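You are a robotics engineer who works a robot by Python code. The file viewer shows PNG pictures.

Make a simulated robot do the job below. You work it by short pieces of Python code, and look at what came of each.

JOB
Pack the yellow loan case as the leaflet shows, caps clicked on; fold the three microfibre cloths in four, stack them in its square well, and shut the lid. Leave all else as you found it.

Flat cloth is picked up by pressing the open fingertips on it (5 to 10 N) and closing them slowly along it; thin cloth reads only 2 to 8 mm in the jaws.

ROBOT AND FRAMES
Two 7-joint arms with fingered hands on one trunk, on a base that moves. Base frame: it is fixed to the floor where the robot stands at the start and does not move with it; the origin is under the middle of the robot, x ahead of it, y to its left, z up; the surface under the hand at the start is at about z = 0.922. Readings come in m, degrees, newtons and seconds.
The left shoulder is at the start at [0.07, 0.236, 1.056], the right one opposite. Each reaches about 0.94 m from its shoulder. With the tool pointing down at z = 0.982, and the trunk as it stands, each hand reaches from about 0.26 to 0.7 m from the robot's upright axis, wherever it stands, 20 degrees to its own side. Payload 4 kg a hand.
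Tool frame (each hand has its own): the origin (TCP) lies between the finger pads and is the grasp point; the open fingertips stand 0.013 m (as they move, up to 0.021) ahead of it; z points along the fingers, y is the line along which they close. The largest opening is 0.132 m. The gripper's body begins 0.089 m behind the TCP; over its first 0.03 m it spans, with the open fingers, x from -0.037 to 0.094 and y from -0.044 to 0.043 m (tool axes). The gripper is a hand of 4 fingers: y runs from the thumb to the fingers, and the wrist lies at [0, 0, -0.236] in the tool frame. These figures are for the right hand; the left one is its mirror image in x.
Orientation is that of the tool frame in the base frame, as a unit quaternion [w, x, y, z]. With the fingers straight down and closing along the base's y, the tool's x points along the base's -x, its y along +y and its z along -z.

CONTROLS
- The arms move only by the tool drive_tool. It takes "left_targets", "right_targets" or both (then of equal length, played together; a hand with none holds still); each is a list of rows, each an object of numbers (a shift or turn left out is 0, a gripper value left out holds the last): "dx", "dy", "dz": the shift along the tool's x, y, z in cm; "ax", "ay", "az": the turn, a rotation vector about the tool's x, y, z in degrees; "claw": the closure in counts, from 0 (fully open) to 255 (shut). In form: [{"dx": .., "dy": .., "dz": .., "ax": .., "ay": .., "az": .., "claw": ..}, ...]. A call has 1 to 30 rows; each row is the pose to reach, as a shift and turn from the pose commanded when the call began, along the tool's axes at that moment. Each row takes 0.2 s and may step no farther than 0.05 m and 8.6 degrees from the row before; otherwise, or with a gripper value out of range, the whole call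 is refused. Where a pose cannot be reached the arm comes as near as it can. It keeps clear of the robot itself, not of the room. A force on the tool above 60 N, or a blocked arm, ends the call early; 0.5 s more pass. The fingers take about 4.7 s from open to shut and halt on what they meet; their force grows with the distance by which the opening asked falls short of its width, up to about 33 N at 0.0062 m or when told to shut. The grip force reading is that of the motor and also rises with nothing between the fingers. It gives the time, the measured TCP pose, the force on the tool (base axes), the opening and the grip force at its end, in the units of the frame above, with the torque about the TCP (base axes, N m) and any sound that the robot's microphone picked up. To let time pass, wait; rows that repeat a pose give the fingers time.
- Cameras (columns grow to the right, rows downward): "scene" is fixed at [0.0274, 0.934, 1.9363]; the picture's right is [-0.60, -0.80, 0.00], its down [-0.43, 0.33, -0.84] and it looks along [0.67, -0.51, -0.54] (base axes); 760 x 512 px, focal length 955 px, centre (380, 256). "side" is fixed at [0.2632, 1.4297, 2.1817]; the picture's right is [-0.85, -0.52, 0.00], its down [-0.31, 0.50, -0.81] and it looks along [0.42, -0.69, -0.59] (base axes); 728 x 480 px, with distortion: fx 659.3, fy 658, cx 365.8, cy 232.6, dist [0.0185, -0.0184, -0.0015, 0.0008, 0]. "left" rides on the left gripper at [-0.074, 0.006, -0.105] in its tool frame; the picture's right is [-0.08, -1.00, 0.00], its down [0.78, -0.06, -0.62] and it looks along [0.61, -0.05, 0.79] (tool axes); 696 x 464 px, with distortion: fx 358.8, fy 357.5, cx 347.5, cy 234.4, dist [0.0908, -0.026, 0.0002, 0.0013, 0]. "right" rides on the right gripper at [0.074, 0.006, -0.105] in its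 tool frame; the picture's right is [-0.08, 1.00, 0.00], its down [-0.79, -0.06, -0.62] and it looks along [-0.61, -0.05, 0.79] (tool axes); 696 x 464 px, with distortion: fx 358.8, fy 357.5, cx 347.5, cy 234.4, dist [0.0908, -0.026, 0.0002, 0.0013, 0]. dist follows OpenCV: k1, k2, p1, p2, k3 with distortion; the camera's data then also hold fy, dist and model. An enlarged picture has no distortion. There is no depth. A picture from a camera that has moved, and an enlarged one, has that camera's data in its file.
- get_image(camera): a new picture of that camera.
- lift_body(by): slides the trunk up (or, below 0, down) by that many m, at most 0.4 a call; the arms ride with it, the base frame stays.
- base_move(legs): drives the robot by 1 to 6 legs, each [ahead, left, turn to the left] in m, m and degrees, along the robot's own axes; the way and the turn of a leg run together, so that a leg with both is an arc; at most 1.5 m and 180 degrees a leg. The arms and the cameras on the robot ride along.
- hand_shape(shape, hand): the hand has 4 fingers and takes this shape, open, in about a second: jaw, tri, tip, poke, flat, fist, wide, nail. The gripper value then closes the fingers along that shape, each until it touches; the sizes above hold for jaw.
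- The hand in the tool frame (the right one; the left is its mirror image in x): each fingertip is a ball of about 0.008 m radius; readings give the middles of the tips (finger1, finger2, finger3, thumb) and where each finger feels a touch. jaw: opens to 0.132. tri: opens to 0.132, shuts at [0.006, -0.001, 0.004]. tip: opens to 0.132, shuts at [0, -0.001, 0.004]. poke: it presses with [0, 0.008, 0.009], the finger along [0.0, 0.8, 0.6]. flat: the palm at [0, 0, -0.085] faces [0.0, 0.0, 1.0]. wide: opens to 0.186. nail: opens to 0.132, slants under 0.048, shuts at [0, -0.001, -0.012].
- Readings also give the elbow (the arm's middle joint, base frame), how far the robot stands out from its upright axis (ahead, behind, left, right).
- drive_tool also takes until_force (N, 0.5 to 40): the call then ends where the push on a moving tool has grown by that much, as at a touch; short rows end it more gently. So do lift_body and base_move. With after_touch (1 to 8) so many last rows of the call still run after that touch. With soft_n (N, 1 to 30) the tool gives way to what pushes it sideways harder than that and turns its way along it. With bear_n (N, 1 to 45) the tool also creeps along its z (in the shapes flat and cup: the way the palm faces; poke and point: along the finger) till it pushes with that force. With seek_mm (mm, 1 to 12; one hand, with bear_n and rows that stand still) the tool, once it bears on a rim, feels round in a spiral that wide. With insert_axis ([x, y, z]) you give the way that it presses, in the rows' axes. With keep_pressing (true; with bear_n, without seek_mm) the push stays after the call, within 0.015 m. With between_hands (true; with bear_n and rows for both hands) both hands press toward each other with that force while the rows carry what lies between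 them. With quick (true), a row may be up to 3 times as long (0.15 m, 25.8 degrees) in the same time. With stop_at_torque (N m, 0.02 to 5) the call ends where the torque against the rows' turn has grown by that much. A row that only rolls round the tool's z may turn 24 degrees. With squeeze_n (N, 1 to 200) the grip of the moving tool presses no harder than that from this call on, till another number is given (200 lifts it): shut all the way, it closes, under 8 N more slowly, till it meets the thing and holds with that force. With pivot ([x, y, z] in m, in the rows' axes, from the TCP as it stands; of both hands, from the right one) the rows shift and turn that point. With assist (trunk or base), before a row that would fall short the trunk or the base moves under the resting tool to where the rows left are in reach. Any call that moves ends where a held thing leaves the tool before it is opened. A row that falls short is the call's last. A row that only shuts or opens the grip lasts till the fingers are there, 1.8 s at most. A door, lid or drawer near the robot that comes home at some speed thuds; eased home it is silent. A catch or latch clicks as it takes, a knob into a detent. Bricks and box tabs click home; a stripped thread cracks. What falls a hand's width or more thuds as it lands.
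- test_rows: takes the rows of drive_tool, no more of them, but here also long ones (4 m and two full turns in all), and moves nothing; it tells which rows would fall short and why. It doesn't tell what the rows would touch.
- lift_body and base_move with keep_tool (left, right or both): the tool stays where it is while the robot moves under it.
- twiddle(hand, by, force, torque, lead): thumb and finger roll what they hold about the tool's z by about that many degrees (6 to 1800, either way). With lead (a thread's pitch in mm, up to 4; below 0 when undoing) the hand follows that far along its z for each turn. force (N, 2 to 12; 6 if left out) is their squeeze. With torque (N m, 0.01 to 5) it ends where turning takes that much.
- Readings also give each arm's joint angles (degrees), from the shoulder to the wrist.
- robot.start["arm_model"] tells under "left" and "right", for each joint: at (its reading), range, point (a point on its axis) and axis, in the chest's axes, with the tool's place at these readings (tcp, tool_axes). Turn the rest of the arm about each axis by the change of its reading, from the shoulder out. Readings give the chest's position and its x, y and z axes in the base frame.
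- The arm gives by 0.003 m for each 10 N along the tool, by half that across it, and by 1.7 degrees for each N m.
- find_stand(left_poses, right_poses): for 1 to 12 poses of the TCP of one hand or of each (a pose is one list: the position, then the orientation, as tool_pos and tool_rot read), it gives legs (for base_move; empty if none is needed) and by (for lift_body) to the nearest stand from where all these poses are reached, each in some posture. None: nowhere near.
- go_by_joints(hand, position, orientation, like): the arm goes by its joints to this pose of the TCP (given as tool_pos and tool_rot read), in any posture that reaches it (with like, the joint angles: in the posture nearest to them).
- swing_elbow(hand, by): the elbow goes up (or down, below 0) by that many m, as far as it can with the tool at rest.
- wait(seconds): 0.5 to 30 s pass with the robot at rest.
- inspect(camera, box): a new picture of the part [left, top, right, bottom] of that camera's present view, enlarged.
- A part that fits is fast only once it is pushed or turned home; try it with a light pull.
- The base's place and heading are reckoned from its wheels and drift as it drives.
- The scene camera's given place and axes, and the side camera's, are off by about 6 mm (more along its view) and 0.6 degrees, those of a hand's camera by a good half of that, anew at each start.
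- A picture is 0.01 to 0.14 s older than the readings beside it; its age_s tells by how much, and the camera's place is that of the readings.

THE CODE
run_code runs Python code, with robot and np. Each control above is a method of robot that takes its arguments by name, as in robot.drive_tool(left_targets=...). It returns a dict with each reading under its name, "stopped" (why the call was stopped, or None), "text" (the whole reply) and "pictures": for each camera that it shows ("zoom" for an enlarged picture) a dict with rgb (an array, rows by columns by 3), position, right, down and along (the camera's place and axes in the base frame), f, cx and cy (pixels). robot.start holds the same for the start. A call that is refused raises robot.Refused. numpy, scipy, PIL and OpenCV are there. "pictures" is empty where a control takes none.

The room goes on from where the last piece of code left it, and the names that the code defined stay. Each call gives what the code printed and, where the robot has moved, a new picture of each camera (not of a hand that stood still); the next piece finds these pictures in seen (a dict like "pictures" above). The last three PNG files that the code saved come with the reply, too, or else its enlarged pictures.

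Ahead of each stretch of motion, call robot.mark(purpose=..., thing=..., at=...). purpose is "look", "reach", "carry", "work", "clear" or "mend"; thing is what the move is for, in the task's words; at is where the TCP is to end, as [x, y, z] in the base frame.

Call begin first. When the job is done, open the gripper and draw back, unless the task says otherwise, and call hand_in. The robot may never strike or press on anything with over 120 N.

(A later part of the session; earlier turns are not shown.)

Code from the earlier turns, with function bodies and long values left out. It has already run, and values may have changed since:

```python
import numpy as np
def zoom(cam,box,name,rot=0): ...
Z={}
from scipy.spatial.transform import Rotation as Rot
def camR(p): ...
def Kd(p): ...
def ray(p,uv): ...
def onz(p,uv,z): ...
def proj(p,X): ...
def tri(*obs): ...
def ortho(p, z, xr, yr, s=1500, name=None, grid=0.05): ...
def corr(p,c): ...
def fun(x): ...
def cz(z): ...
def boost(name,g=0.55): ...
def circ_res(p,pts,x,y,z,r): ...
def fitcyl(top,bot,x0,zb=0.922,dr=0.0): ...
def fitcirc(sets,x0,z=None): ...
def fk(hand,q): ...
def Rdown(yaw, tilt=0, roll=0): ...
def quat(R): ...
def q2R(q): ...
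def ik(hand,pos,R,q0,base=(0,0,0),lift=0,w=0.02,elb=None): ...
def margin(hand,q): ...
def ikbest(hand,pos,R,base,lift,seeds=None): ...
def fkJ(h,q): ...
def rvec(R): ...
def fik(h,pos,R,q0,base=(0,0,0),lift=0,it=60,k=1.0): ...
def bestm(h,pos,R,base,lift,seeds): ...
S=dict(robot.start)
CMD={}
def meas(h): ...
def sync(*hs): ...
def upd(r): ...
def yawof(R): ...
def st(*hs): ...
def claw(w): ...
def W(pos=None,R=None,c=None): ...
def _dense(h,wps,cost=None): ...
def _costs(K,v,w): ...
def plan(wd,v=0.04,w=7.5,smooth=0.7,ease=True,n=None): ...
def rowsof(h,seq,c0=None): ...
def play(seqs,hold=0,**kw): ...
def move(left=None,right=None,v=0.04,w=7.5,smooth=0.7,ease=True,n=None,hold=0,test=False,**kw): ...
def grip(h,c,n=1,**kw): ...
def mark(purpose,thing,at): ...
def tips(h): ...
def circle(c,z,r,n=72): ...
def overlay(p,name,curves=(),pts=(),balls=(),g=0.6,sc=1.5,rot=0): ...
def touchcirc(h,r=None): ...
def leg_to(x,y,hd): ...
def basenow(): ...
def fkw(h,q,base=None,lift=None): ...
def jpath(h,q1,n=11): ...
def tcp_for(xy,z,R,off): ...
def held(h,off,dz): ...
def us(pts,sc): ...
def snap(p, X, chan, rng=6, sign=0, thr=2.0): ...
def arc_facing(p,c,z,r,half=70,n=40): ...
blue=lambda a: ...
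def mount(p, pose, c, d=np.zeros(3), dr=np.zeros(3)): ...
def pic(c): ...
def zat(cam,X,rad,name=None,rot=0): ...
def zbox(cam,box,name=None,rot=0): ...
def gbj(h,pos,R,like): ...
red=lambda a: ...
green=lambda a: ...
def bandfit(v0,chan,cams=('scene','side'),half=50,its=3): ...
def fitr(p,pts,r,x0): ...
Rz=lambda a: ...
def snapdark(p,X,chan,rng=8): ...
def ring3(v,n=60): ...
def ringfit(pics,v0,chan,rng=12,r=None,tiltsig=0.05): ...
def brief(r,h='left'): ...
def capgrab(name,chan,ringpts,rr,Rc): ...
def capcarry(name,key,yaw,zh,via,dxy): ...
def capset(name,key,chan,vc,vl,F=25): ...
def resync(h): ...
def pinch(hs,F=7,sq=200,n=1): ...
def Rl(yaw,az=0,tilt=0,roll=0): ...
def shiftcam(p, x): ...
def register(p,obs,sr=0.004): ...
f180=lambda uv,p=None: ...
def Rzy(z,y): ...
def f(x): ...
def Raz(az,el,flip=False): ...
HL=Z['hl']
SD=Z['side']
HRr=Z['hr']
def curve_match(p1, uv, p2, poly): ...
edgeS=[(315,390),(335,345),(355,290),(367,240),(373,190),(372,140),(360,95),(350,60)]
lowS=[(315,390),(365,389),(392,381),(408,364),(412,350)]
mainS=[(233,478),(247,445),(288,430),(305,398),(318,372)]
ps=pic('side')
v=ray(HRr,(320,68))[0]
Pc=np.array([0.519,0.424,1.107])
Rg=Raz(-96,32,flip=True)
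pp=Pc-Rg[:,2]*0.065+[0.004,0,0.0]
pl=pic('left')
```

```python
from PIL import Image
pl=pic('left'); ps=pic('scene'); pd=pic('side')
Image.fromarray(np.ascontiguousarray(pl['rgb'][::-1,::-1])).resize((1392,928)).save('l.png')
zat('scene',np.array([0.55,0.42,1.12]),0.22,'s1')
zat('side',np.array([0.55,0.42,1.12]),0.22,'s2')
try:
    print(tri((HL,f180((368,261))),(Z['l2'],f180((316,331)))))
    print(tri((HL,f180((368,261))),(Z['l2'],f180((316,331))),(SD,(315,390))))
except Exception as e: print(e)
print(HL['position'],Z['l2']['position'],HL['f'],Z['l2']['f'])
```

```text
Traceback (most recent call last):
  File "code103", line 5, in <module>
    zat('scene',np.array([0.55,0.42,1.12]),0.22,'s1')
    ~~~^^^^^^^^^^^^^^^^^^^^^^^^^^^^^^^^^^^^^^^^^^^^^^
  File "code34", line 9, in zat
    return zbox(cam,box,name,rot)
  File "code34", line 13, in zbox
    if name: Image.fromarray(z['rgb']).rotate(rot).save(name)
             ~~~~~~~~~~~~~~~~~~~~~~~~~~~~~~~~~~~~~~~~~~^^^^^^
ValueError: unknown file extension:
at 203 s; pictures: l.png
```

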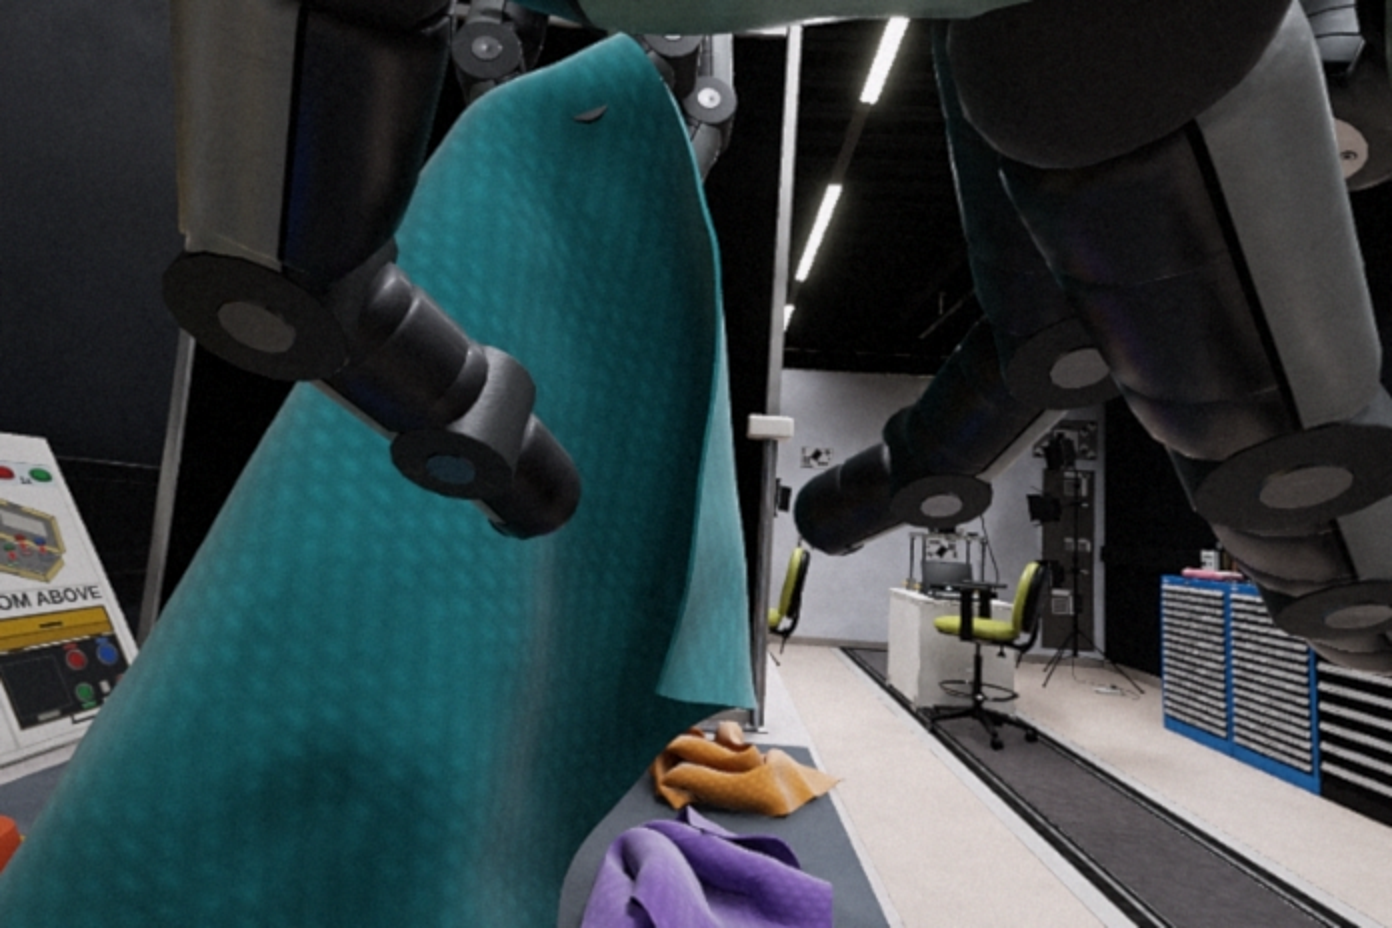

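```python
zat('scene',np.array([0.55,0.42,1.12]),0.22,'s1.png')
zat('side',np.array([0.55,0.42,1.12]),0.22,'s2.png')
print(HL['position'],Z['l2']['position'],HL['f'],Z['l2']['f'],HL['rgb'].shape,Z['l2']['rgb'].shape)
try:
    print(tri((HL,f180((368,261))),(Z['l2'],f180((316,331)))))
    print(tri((HL,f180((368,261))),(Z['l2'],f180((316,331))),(SD,(315,390))))
    print(tri((HL,f180((368,261))),(pl,f180((657/2,693/2)))))
except Exception as e: print(e)
Image.fromarray(np.ascontiguousarray(HL['rgb'][::-1,::-1])).resize((1392,928)).save('hl.png')
```

```text
[0.5156 0.7485 1.136 ] [0.5352 0.6099 1.1309] 978.6 835.7 (460, 696, 3) (460, 696, 3)
(array([0.5314, 0.4603, 1.0975]), array([0.0002, 0.0002]))
(array([0.5298, 0.4414, 1.0937]), array([0.003 , 0.001 , 0.0039]))
(array([0.531 , 0.4728, 1.0989]), array([0.0001, 0.0001]))
at 203 s; pictures: s1.png, s2.png, hl.png
```

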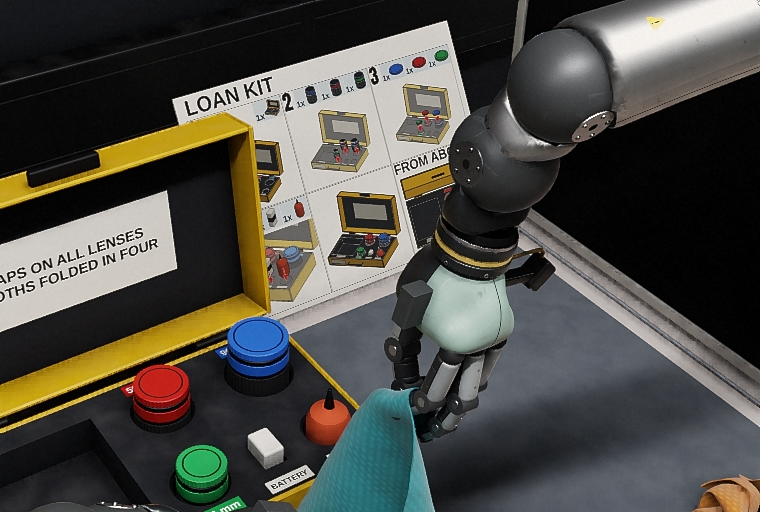

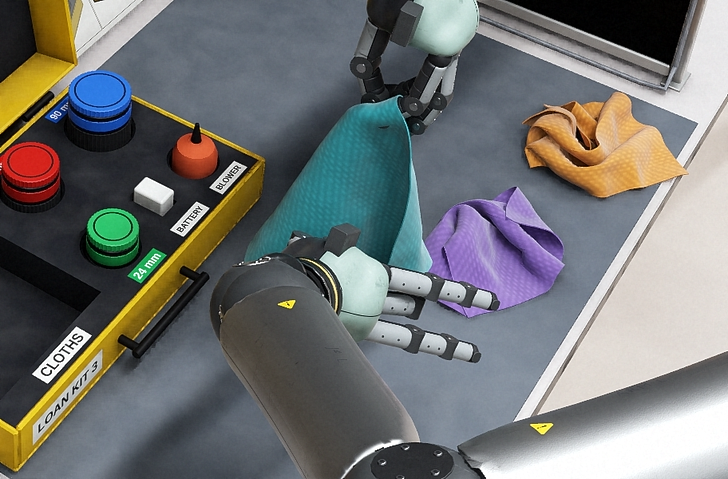

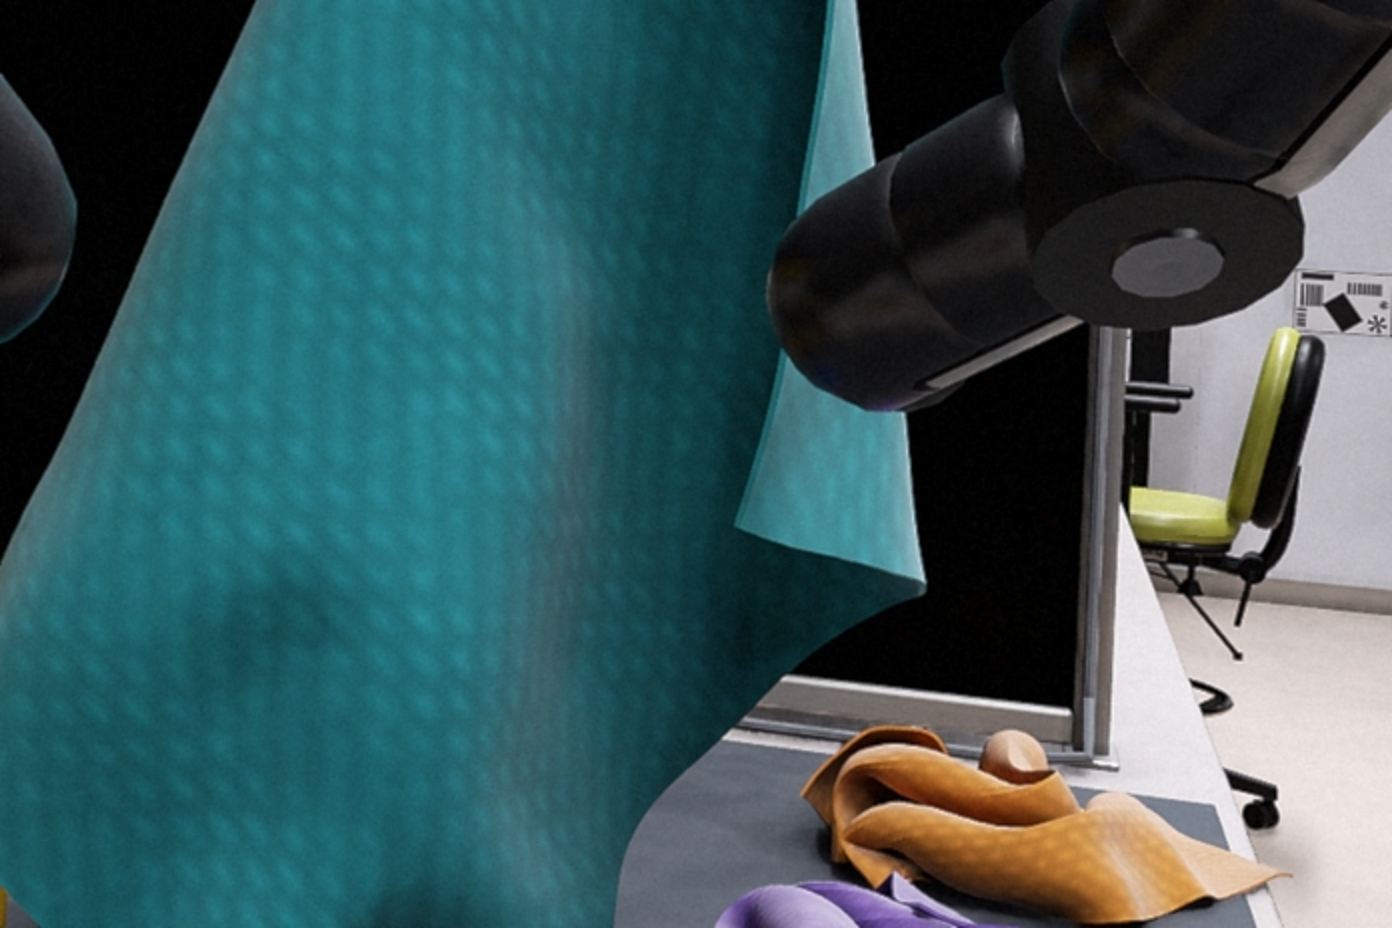

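```python
RL=Raz(-96,32,flip=True)
print(np.round(RL,2))
mark('reach','teal cloth',[0.522,0.432,1.111])
r=move(left=[W([0.522,0.434,1.112],RL)],v=0.015,hold=1)
brief(r,'left')
pl2=pic('left')
Image.fromarray(np.ascontiguousarray(pl2['rgb'][::-1,::-1])).resize((1392,928)).save('l.png')
```

```text
[[-0.06 -0.99 -0.09]
 [-0.53  0.1  -0.84]
 [ 0.85  0.   -0.53]]
clock: 204.5
left_tool_pos: [0.5216, 0.4336, 1.1113]
left_tool_rot: [-0.358, -0.587, 0.65, -0.323]
left_wrist_force: [0.0, 0.8, 0.8]
left_ft_torque: [0.03, -0.01, 0.03]
left_width: 0.0406
left_gripper_force: 0.0
left_fingertips: [[-0.024, 0.1001, -0.0102], [0.0003, 0.028, 0.006], [0.023, 0.0978, -0.0079], [-0.0002, -0.0293, 0.0033]]
left_joint angles: [87.1, 55.9, -117.1, 109.6, -15.9, 24.5, -32.8]
left_elbow: [0.3759, 0.891, 1.4259]
chest position: [0.0442, 0.4163, 1.4509]
at 205 s; pictures: scene, left, side, l.png
```

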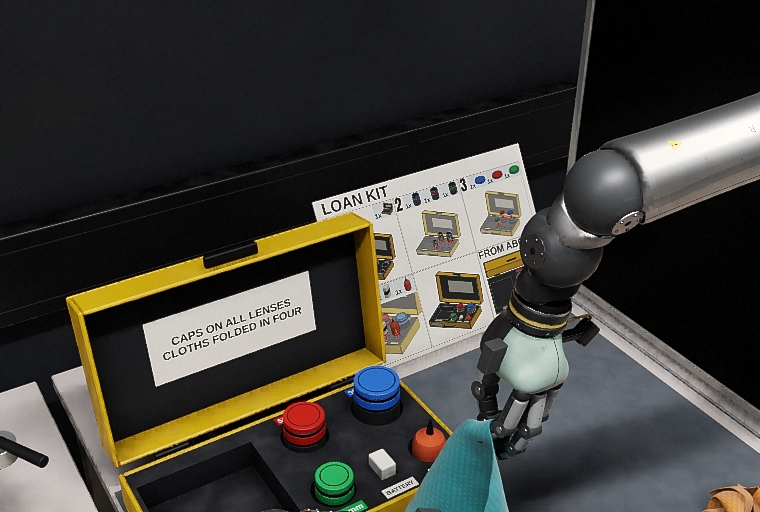

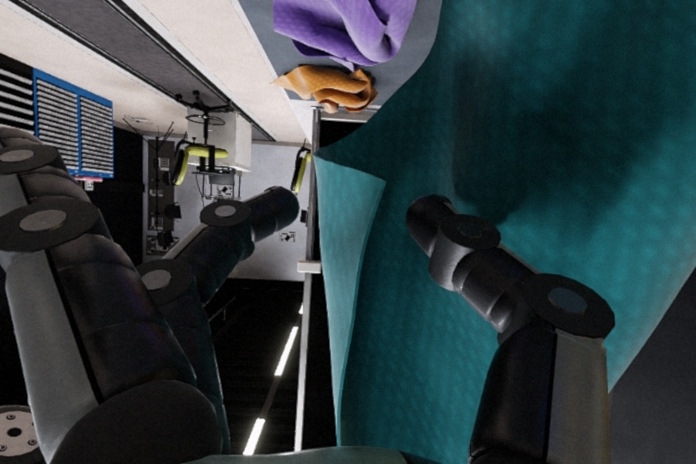

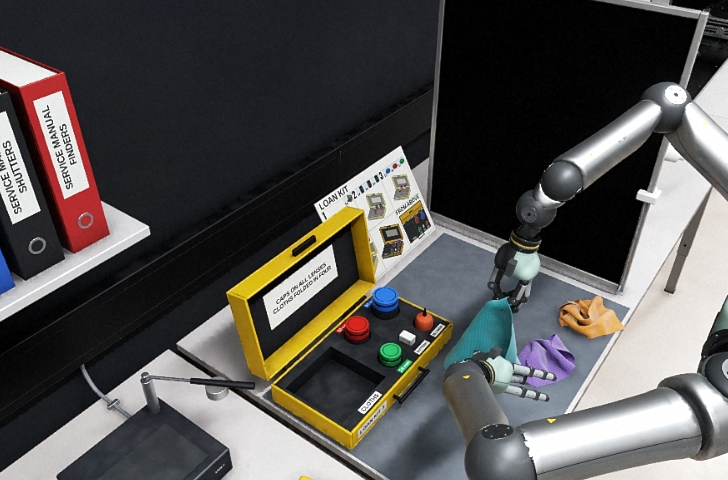

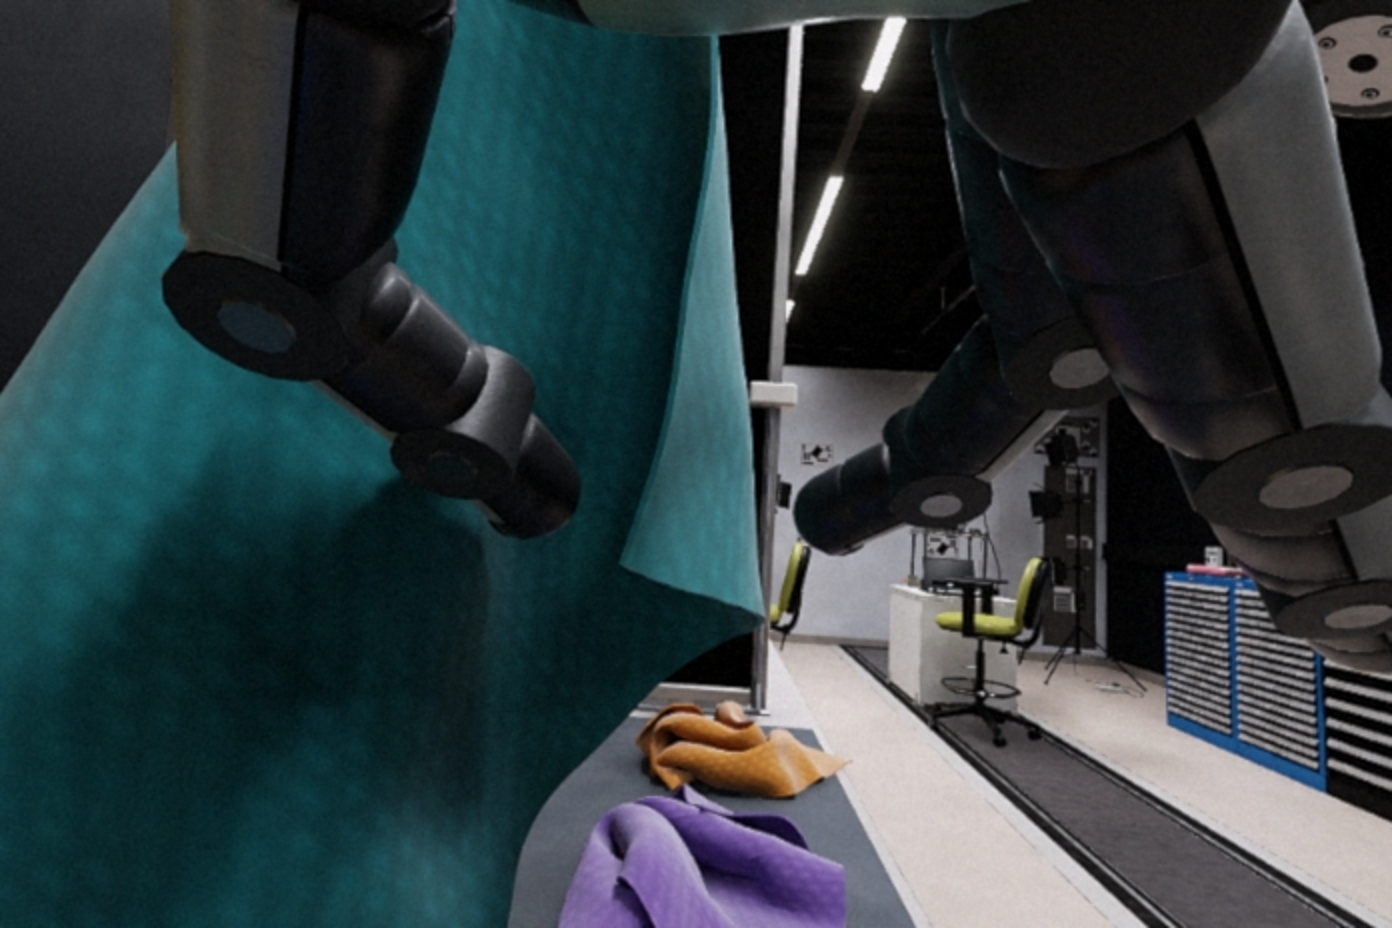

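```python
A,e=tri((pl,f180((657/2,693/2))),(pl2,f180((621/2,565/2))))
print(A,e)
print(tri((HL,f180((368,261))),(pl,f180((657/2,693/2))),(pl2,f180((621/2,565/2)))))
Fd,e=tri((pl,f180((755/2,709/2))),(pl2,f180((765/2,620/2))));print(Fd,e)
print(tips('left'))
```

```text
[0.5313 0.4533 1.0939] [0.0009 0.0009]
(array([0.5315, 0.4561, 1.0952]), array([0.0016, 0.001 , 0.0015]))
[0.5018 0.4073 1.0807] [0.0002 0.0002]
[[0.4242 0.4651 1.0965]
 [0.4932 0.4312 1.1084]
 [0.4237 0.438  1.135 ]
 [0.5505 0.4279 1.1094]]
at 205 s; pictures: none, as the robot has not moved
```

```python
mark('work','teal cloth',[0.522,0.434,1.112])
r=grip('left',255)
brief(r,'left')
pl=pic('left')
Image.fromarray(np.ascontiguousarray(pl['rgb'][::-1,::-1])).resize((1392,928)).save('l.png')
```

```text
clock: 208.4
left_tool_pos: [0.5218, 0.4337, 1.1116]
left_tool_rot: [-0.36, -0.585, 0.651, -0.323]
left_wrist_force: [0.1, 0.2, 0.7]
left_mean force: [0.14, 0.46, 0.75]
left_ft_torque: [0.07, -0.03, 0.03]
left_width: 0.0
left_gripper_force: 32.9
left_fingertips: [[-0.0227, 0.0834, 0.0019], [-0.0008, 0.0036, 0.0066], [0.0238, 0.0822, 0.002], [0.0003, -0.0069, 0.0031]]
left_joint angles: [87.0, 56.0, -117.1, 109.5, -15.8, 24.8, -32.9]
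left_elbow: [0.3759, 0.891, 1.4259]
chest position: [0.0443, 0.4164, 1.4509]
at 208 s; pictures: scene, left, side, l.png
```

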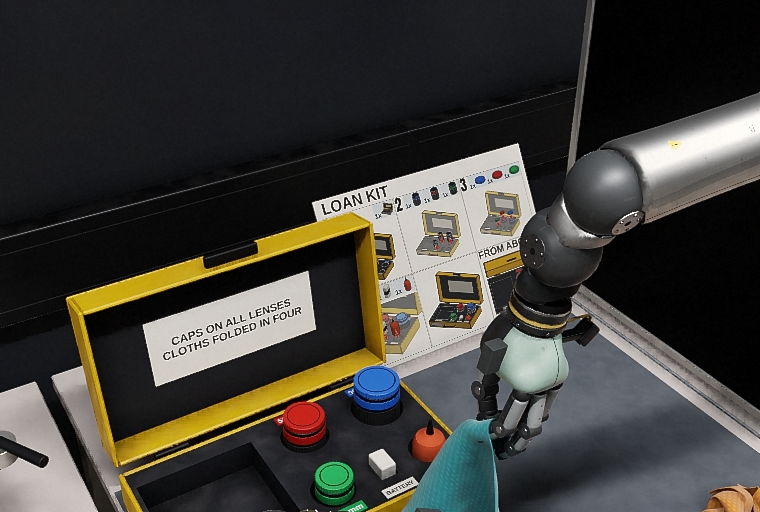

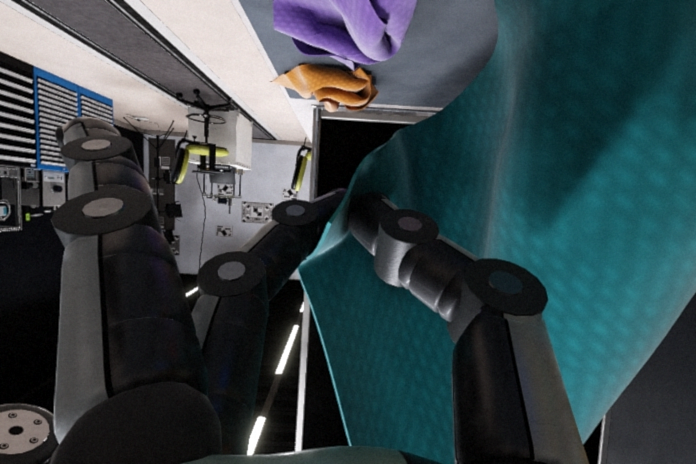

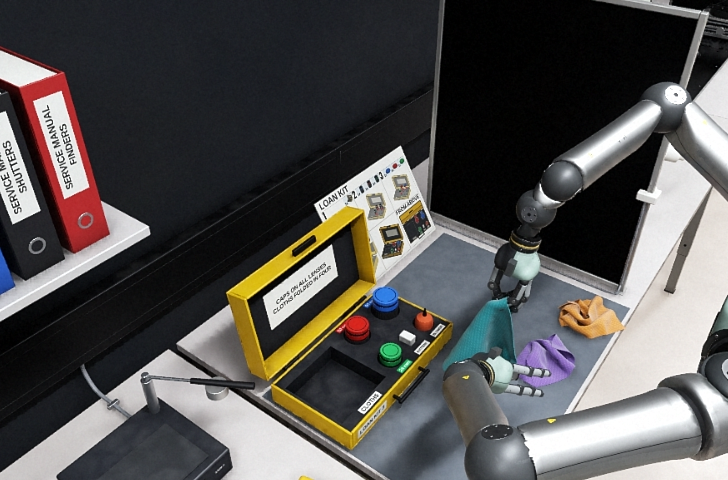

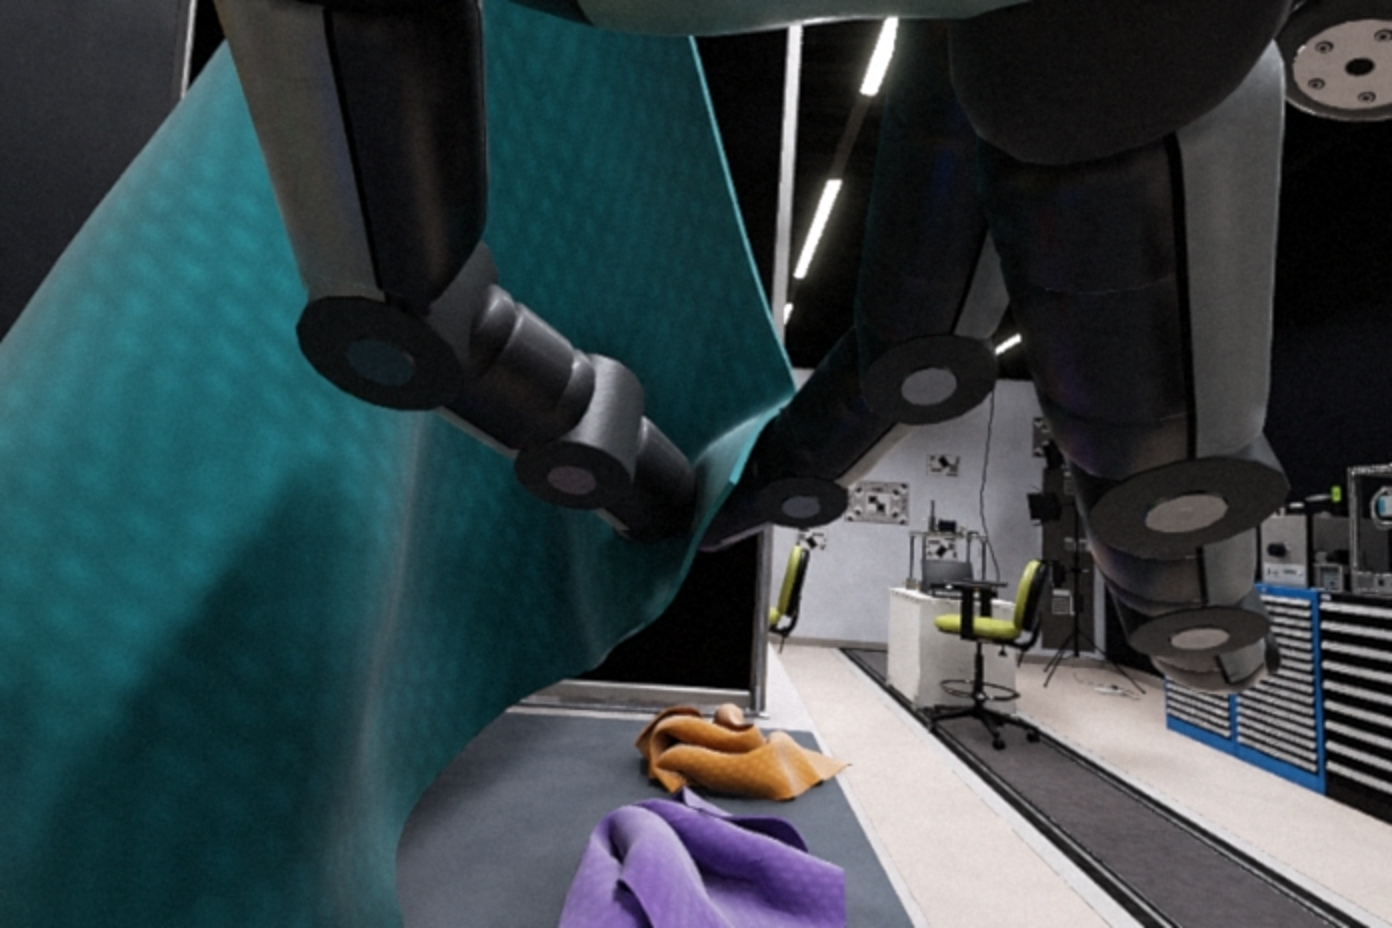

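```python
print(np.round(Rl(90,60,12),2)); print(np.round(Rl(90,-60,12),2)); print(np.round(Rl(85,-70,12),2))
print(CMD)
for R_ in [Rl(85,-70,12),Rl(85,-30,12),Rl(85,0,10)]:
    m=bestm('left',np.array([0.565,0.555,1.19]),R_,basenow(),0.396,[np.array(S['left_joint angles']),np.array([85,40,-115,100,-60,0,0])])
    print(m[0],np.round(m[1]))
r=move(left=[W([0.565,0.555,1.19],Rl(85,-70,12))],right=[W([0.555,0.39,1.18],Rl(85,60,12))],v=0.02,w=6,test=True)
print(r['text'] if isinstance(r,dict) else r)
```

```text
[[ 0.01 -0.99  0.1 ]
 [-0.98  0.01  0.18]
 [-0.18 -0.1  -0.98]]
[[-0.01 -0.99  0.1 ]
 [-0.98 -0.01 -0.18]
 [ 0.18 -0.1  -0.98]]
[[-0.09 -0.99  0.07]
 [-0.98  0.08 -0.2 ]
 [ 0.19 -0.09 -0.98]]
{'left': (array([0.522, 0.434, 1.112]), array([[-0.0554, -0.9945, -0.0886],
       [-0.527 ,  0.1045, -0.8434],
       [ 0.848 ,  0.    , -0.5299]])), 'right': (array([0.56 , 0.39 , 1.235]), array([[ 0.0095, -0.9945,  0.104 ],
       [-0.9836,  0.0095,  0.1801],
       [-0.1801, -0.104 , -0.9781]]))}
Traceback (most recent call last):
  File "code108", line 5, in <module>
    m=bestm('left',np.array([0.565,0.555,1.19]),R_,basenow(),0.396,[np.array(S['left_joint angles']),np.array([85,40,-115,100,-60,0,0])])
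  File "code16", line 38, in bestm
    q,e,P=fik(h,pos,R,s,base,lift)
          ~~~^^^^^^^^^^^^^^^^^^^^^
  File "code16", line 21, in fik
    Rb=Rot.from_euler('z',base[2],degrees=True).as_matrix();c=np.array([base[0],base[1],1.0552+lift])+Rb@np.array([0.0038,0,0])
                          ~~~~^^^
IndexError: tuple index out of range
at 208 s; pictures: none, as the robot has not moved
```

```python
print(basenow())
b_,l_=basenow()
for R_ in [Rl(85,-70,12),Rl(85,-30,12),Rl(85,0,10)]:
    m=bestm('left',np.array([0.565,0.555,1.19]),R_,b_,l_,[np.array(S['left_joint angles']),np.array([85,40,-115,100,-60,0,0])])
    print(m[0],np.round(m[1]))
r=move(left=[W([0.565,0.555,1.19],Rl(85,-70,12))],right=[W([0.555,0.39,1.18],Rl(85,60,12))],v=0.02,w=6,test=True)
print(r['text'] if isinstance(r,dict) else r)
```

```text
((0.0408, 0.4154, -5.9), 0.39570000000000016)
22.5212721616045 [ 119.   47. -121.  115.  -61.   14.  -21.]
21.098890546531678 [ 121.   44. -122.  120.  -63.    5.  -15.]
19.481237499591174 [ 123.   37. -125.  119.  -65.    7.  -11.]
10 rows: every row is in reach
left fingertips at the last pose, as now bent (base frame): [[0.483, 0.584, 1.176], [0.561, 0.554, 1.182], [0.486, 0.538, 1.183], [0.572, 0.554, 1.187]]
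right fingertips at the last pose, as now bent (base frame): [[0.568, 0.365, 1.18], [0.54, 0.393, 1.169], [0.572, 0.41, 1.189], [0.551, 0.39, 1.18]]
every row is in reach
left fingertips at the last pose, as now bent (base frame): [[0.483, 0.584, 1.176], [0.561, 0.554, 1.182], [0.486, 0.538, 1.183], [0.572, 0.554, 1.187]]
right fingertips at the last pose, as now bent (base frame): [[0.568, 0.365, 1.18], [0.54, 0.393, 1.169], [0.572, 0.41, 1.189], [0.551, 0.39, 1.18]]
at 210 s; pictures: scene, side
```

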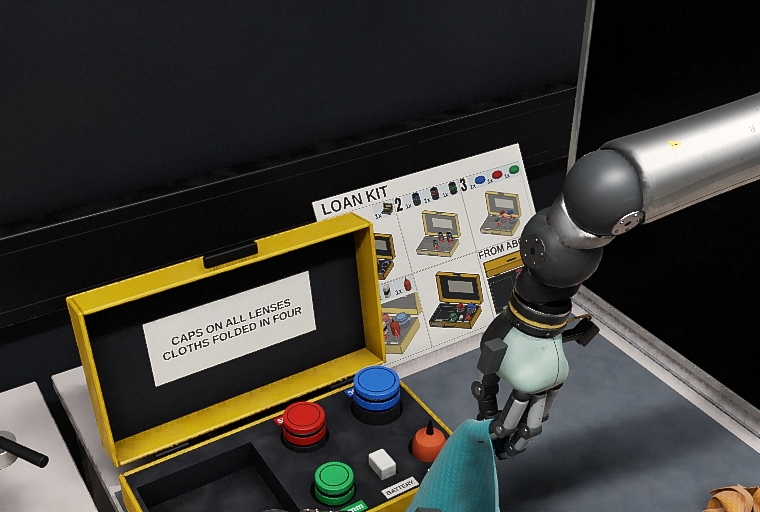

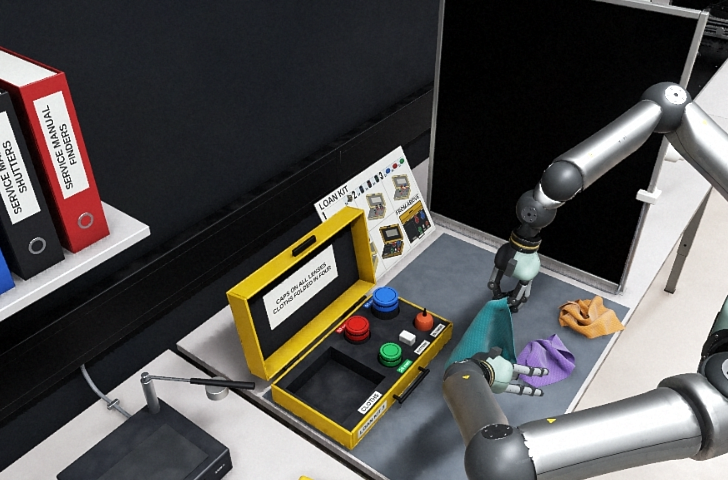

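```python
mark('work','teal cloth',[0.565,0.555,1.19])
r=move(left=[W([0.565,0.555,1.19],Rl(85,-70,12))],right=[W([0.555,0.39,1.18],Rl(85,60,12))],v=0.02,w=5,hold=2)
brief(r,'both')
zat('side',np.array([0.56,0.47,1.08]),0.22,'s2.png')
pl=pic('left');pr=pic('right')
Image.fromarray(np.ascontiguousarray(pl['rgb'][::-1,::-1])).resize((1044,696)).save('l.png')
Image.fromarray(np.ascontiguousarray(pr['rgb'][::-1,::-1])).resize((1044,696)).save('r.png')
```

```text
clock: 213.1
left_tool_pos: [0.5643, 0.5553, 1.1894]
left_tool_rot: [-0.039, -0.671, 0.734, -0.098]
left_wrist_force: [0.8, -1.1, 0.0]
left_mean force: [0.36, -0.01, -0.01]
left_ft_torque: [0.12, 0.09, 0.0]
left_width: 0.0
left_gripper_force: 32.5
left_fingertips: [[-0.0227, 0.0834, 0.0019], [0.0005, 0.0047, 0.0062], [0.0229, 0.0774, 0.0037], [0.0004, -0.0061, 0.0021]]
left_joint angles: [120.0, 46.6, -121.2, 116.1, -61.0, 13.3, -20.2]
left_elbow: [0.3868, 0.851, 1.5669]
right_tool_pos: [0.5541, 0.3898, 1.1808]
right_tool_rot: [0.102, -0.672, 0.733, 0.029]
right_wrist_force: [-0.2, 0.4, 0.1]
right_mean force: [-0.12, 0.41, 0.12]
right_ft_torque: [-0.07, 0.0, 0.02]
right_width: 0.0
right_gripper_force: 32.9
right_fingertips: [[0.0228, -0.0151, -0.003], [-0.0002, 0.0165, 0.0106], [-0.0229, -0.015, -0.0031], [-0.0004, 0.0048, 0.0]]
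right_joint angles: [114.3, 13.5, -114.7, 102.9, -55.1, 13.5, 0.4]
right_elbow: [0.396, 0.088, 1.5808]
chest position: [0.0443, 0.4162, 1.4513]
at 213 s; pictures: scene, right, left, side, s2.png, l.png, r.png
```

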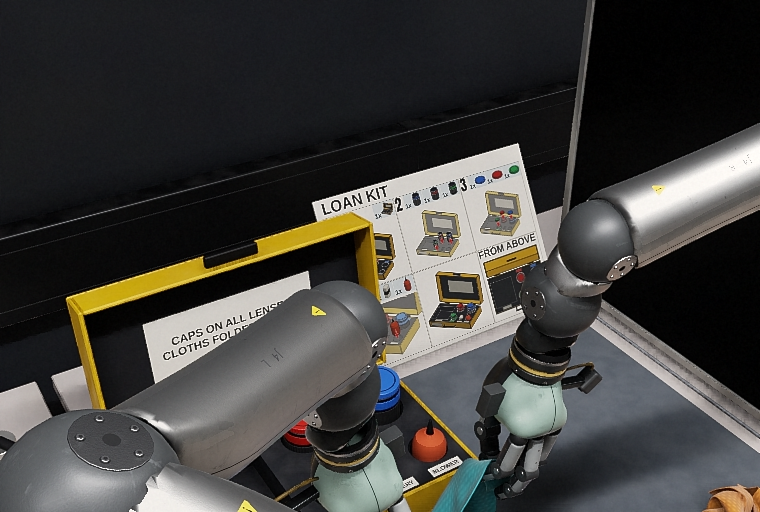

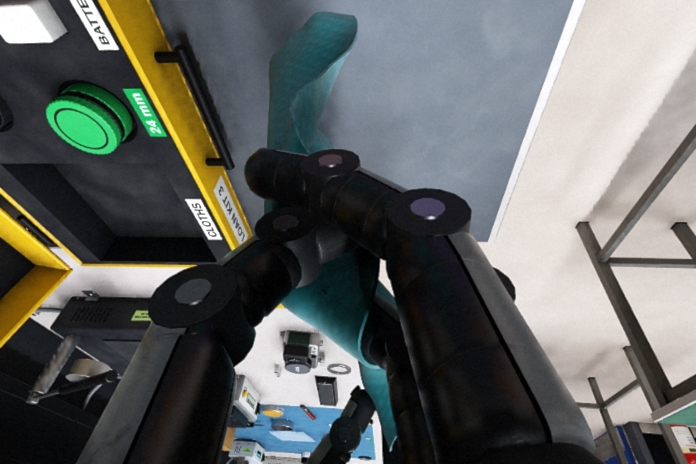

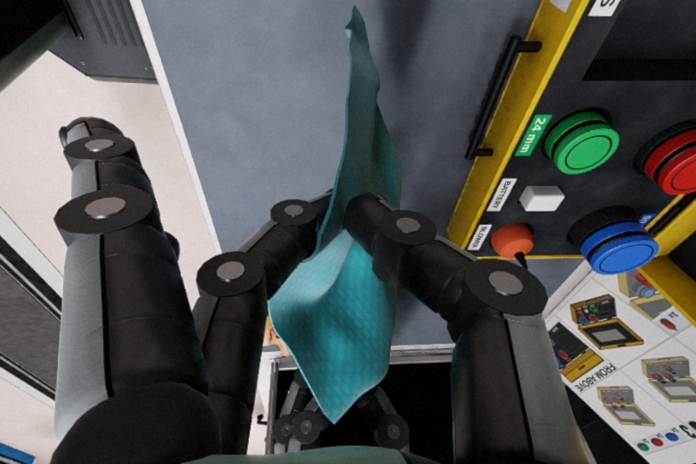

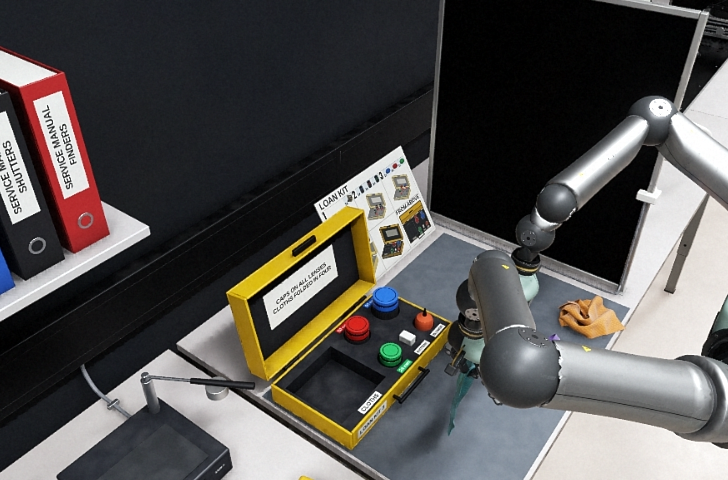

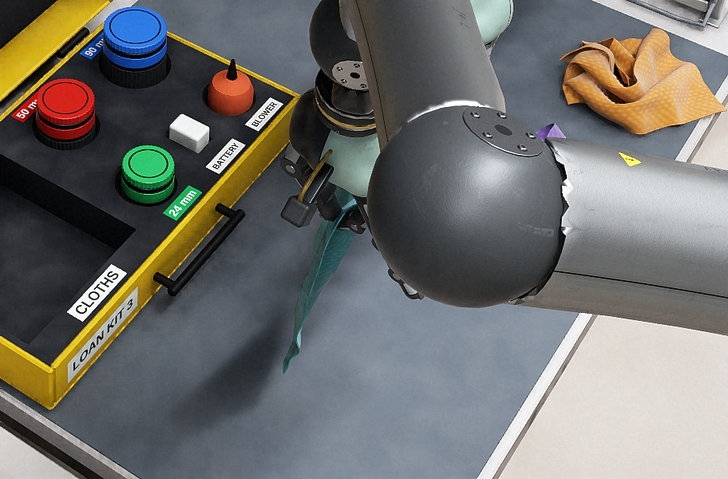

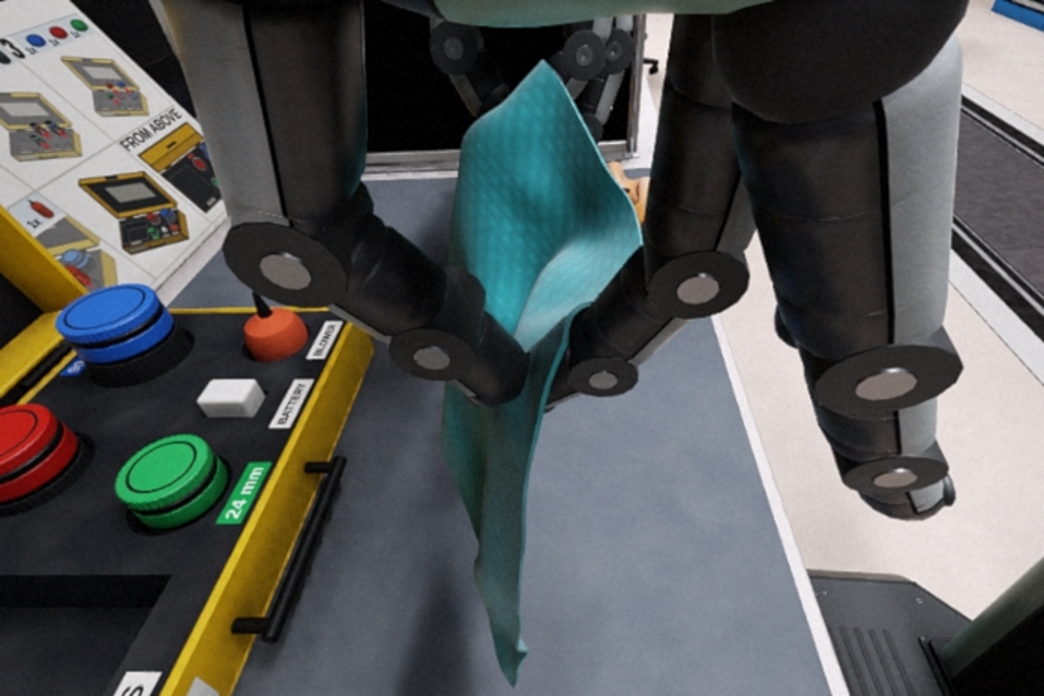

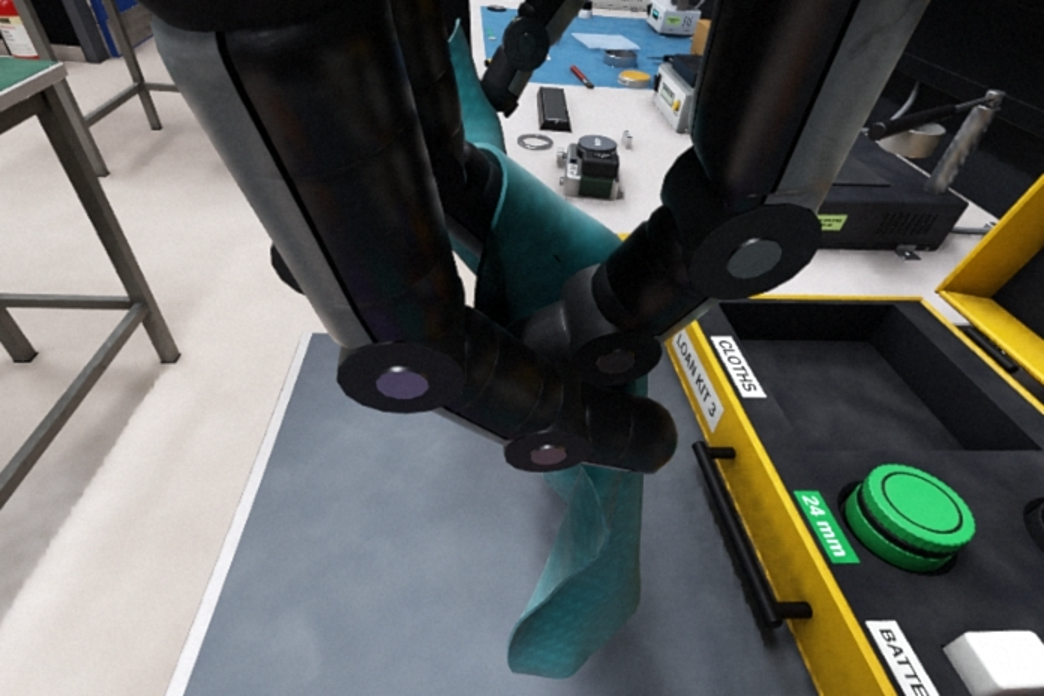

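```python
Z['r1']=zbox('right',[200,0,460,200],'r.png',180)
Z['l1']=zbox('left',[220,0,500,200],'l.png',180)
zat('side',np.array([0.57,0.5,1.03]),0.12,'s2.png')
```

```text
at 215 s; pictures: r.png, l.png, s2.png
```

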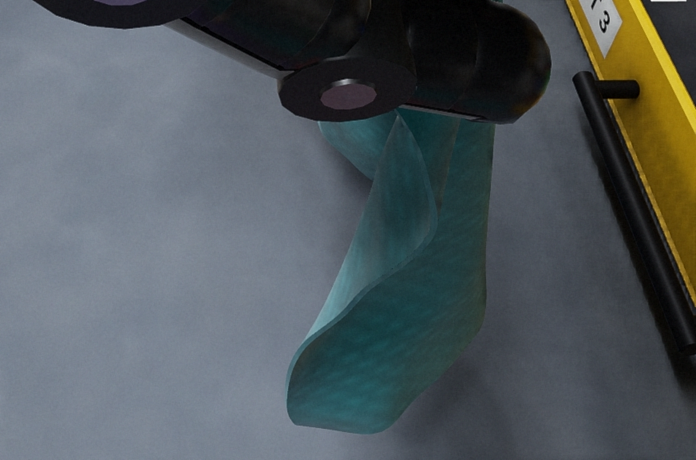

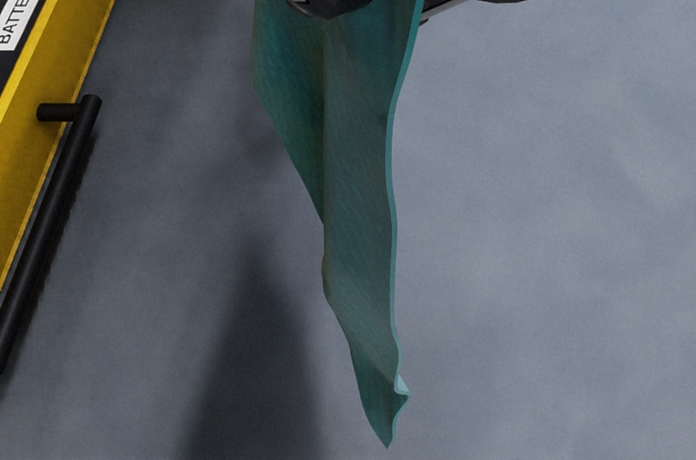

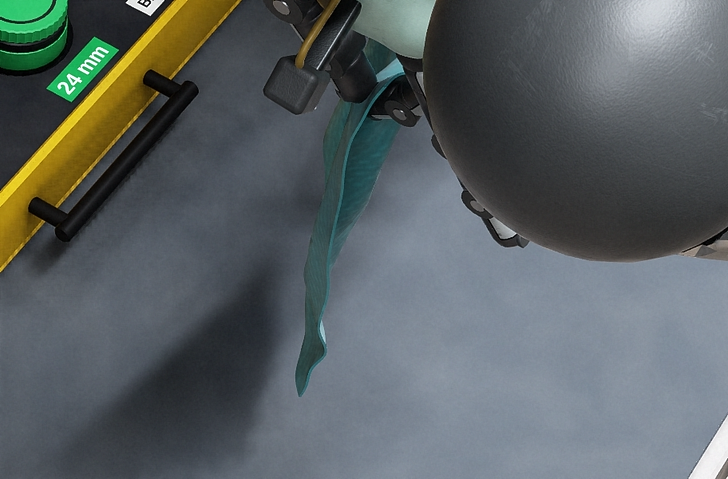

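```python
pd=pic('side')
Z['s2']=zat('side',np.array([0.57,0.5,1.03]),0.12)
print(tri((Z['l1'],f180((388,447))),(Z['s2'],(301,396))))
ux=np.array([np.cos(np.radians(-5)),np.sin(np.radians(-5)),0]); uy=np.array([-ux[1],ux[0],0])
def pair(c,half,zl,zr):
    c=np.array([c[0],c[1],0.]); return c+uy*half+[0,0,zl], c-uy*half+[0,0,zr]
L=[];Rr=[]
for c,half,zl,zr,tl in [((0.455,0.485),0.085,1.195,1.18,0),((0.47,0.484),0.087,1.16,1.14,0),((0.56,0.476),0.09,1.07,1.05,0),((0.655,0.468),0.092,0.965,0.955,-8)]:
    a,b=pair(c,half,zl,zr)
    Ry=Rot.from_rotvec(uy*np.radians(-tl)).as_matrix()
    L.append(W(a,Ry@Rl(85,-85,10)));Rr.append(W(b,Ry@Rl(85,80,6)))
    print(np.round(a,3),np.round(b,3),np.round((Ry@Rl(85,-85,10))[:,2],2))
r=move(left=L,right=Rr,v=0.025,w=5,test=True)
```

```text
(array([0.5734, 0.5556, 0.9705]), array([0.0017, 0.0017]))
[0.462 0.57  1.195] [0.448 0.4   1.18 ] [ 0.02 -0.17 -0.98]
[0.478 0.571 1.16 ] [0.462 0.397 1.14 ] [ 0.02 -0.17 -0.98]
[0.568 0.566 1.07 ] [0.552 0.386 1.05 ] [ 0.02 -0.17 -0.98]
[0.663 0.56  0.965] [0.647 0.376 0.955] [-0.12 -0.16 -0.98]
19 rows: every row is in reach
left fingertips at the last pose, as now bent (base frame): [[0.581, 0.589, 0.968], [0.657, 0.559, 0.958], [0.584, 0.543, 0.973], [0.668, 0.559, 0.962]]
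right fingertips at the last pose, as now bent (base frame): [[0.66, 0.352, 0.954], [0.63, 0.379, 0.947], [0.666, 0.397, 0.959], [0.642, 0.377, 0.956]]
at 215 s; pictures: scene, side, 409_zoom.png
```

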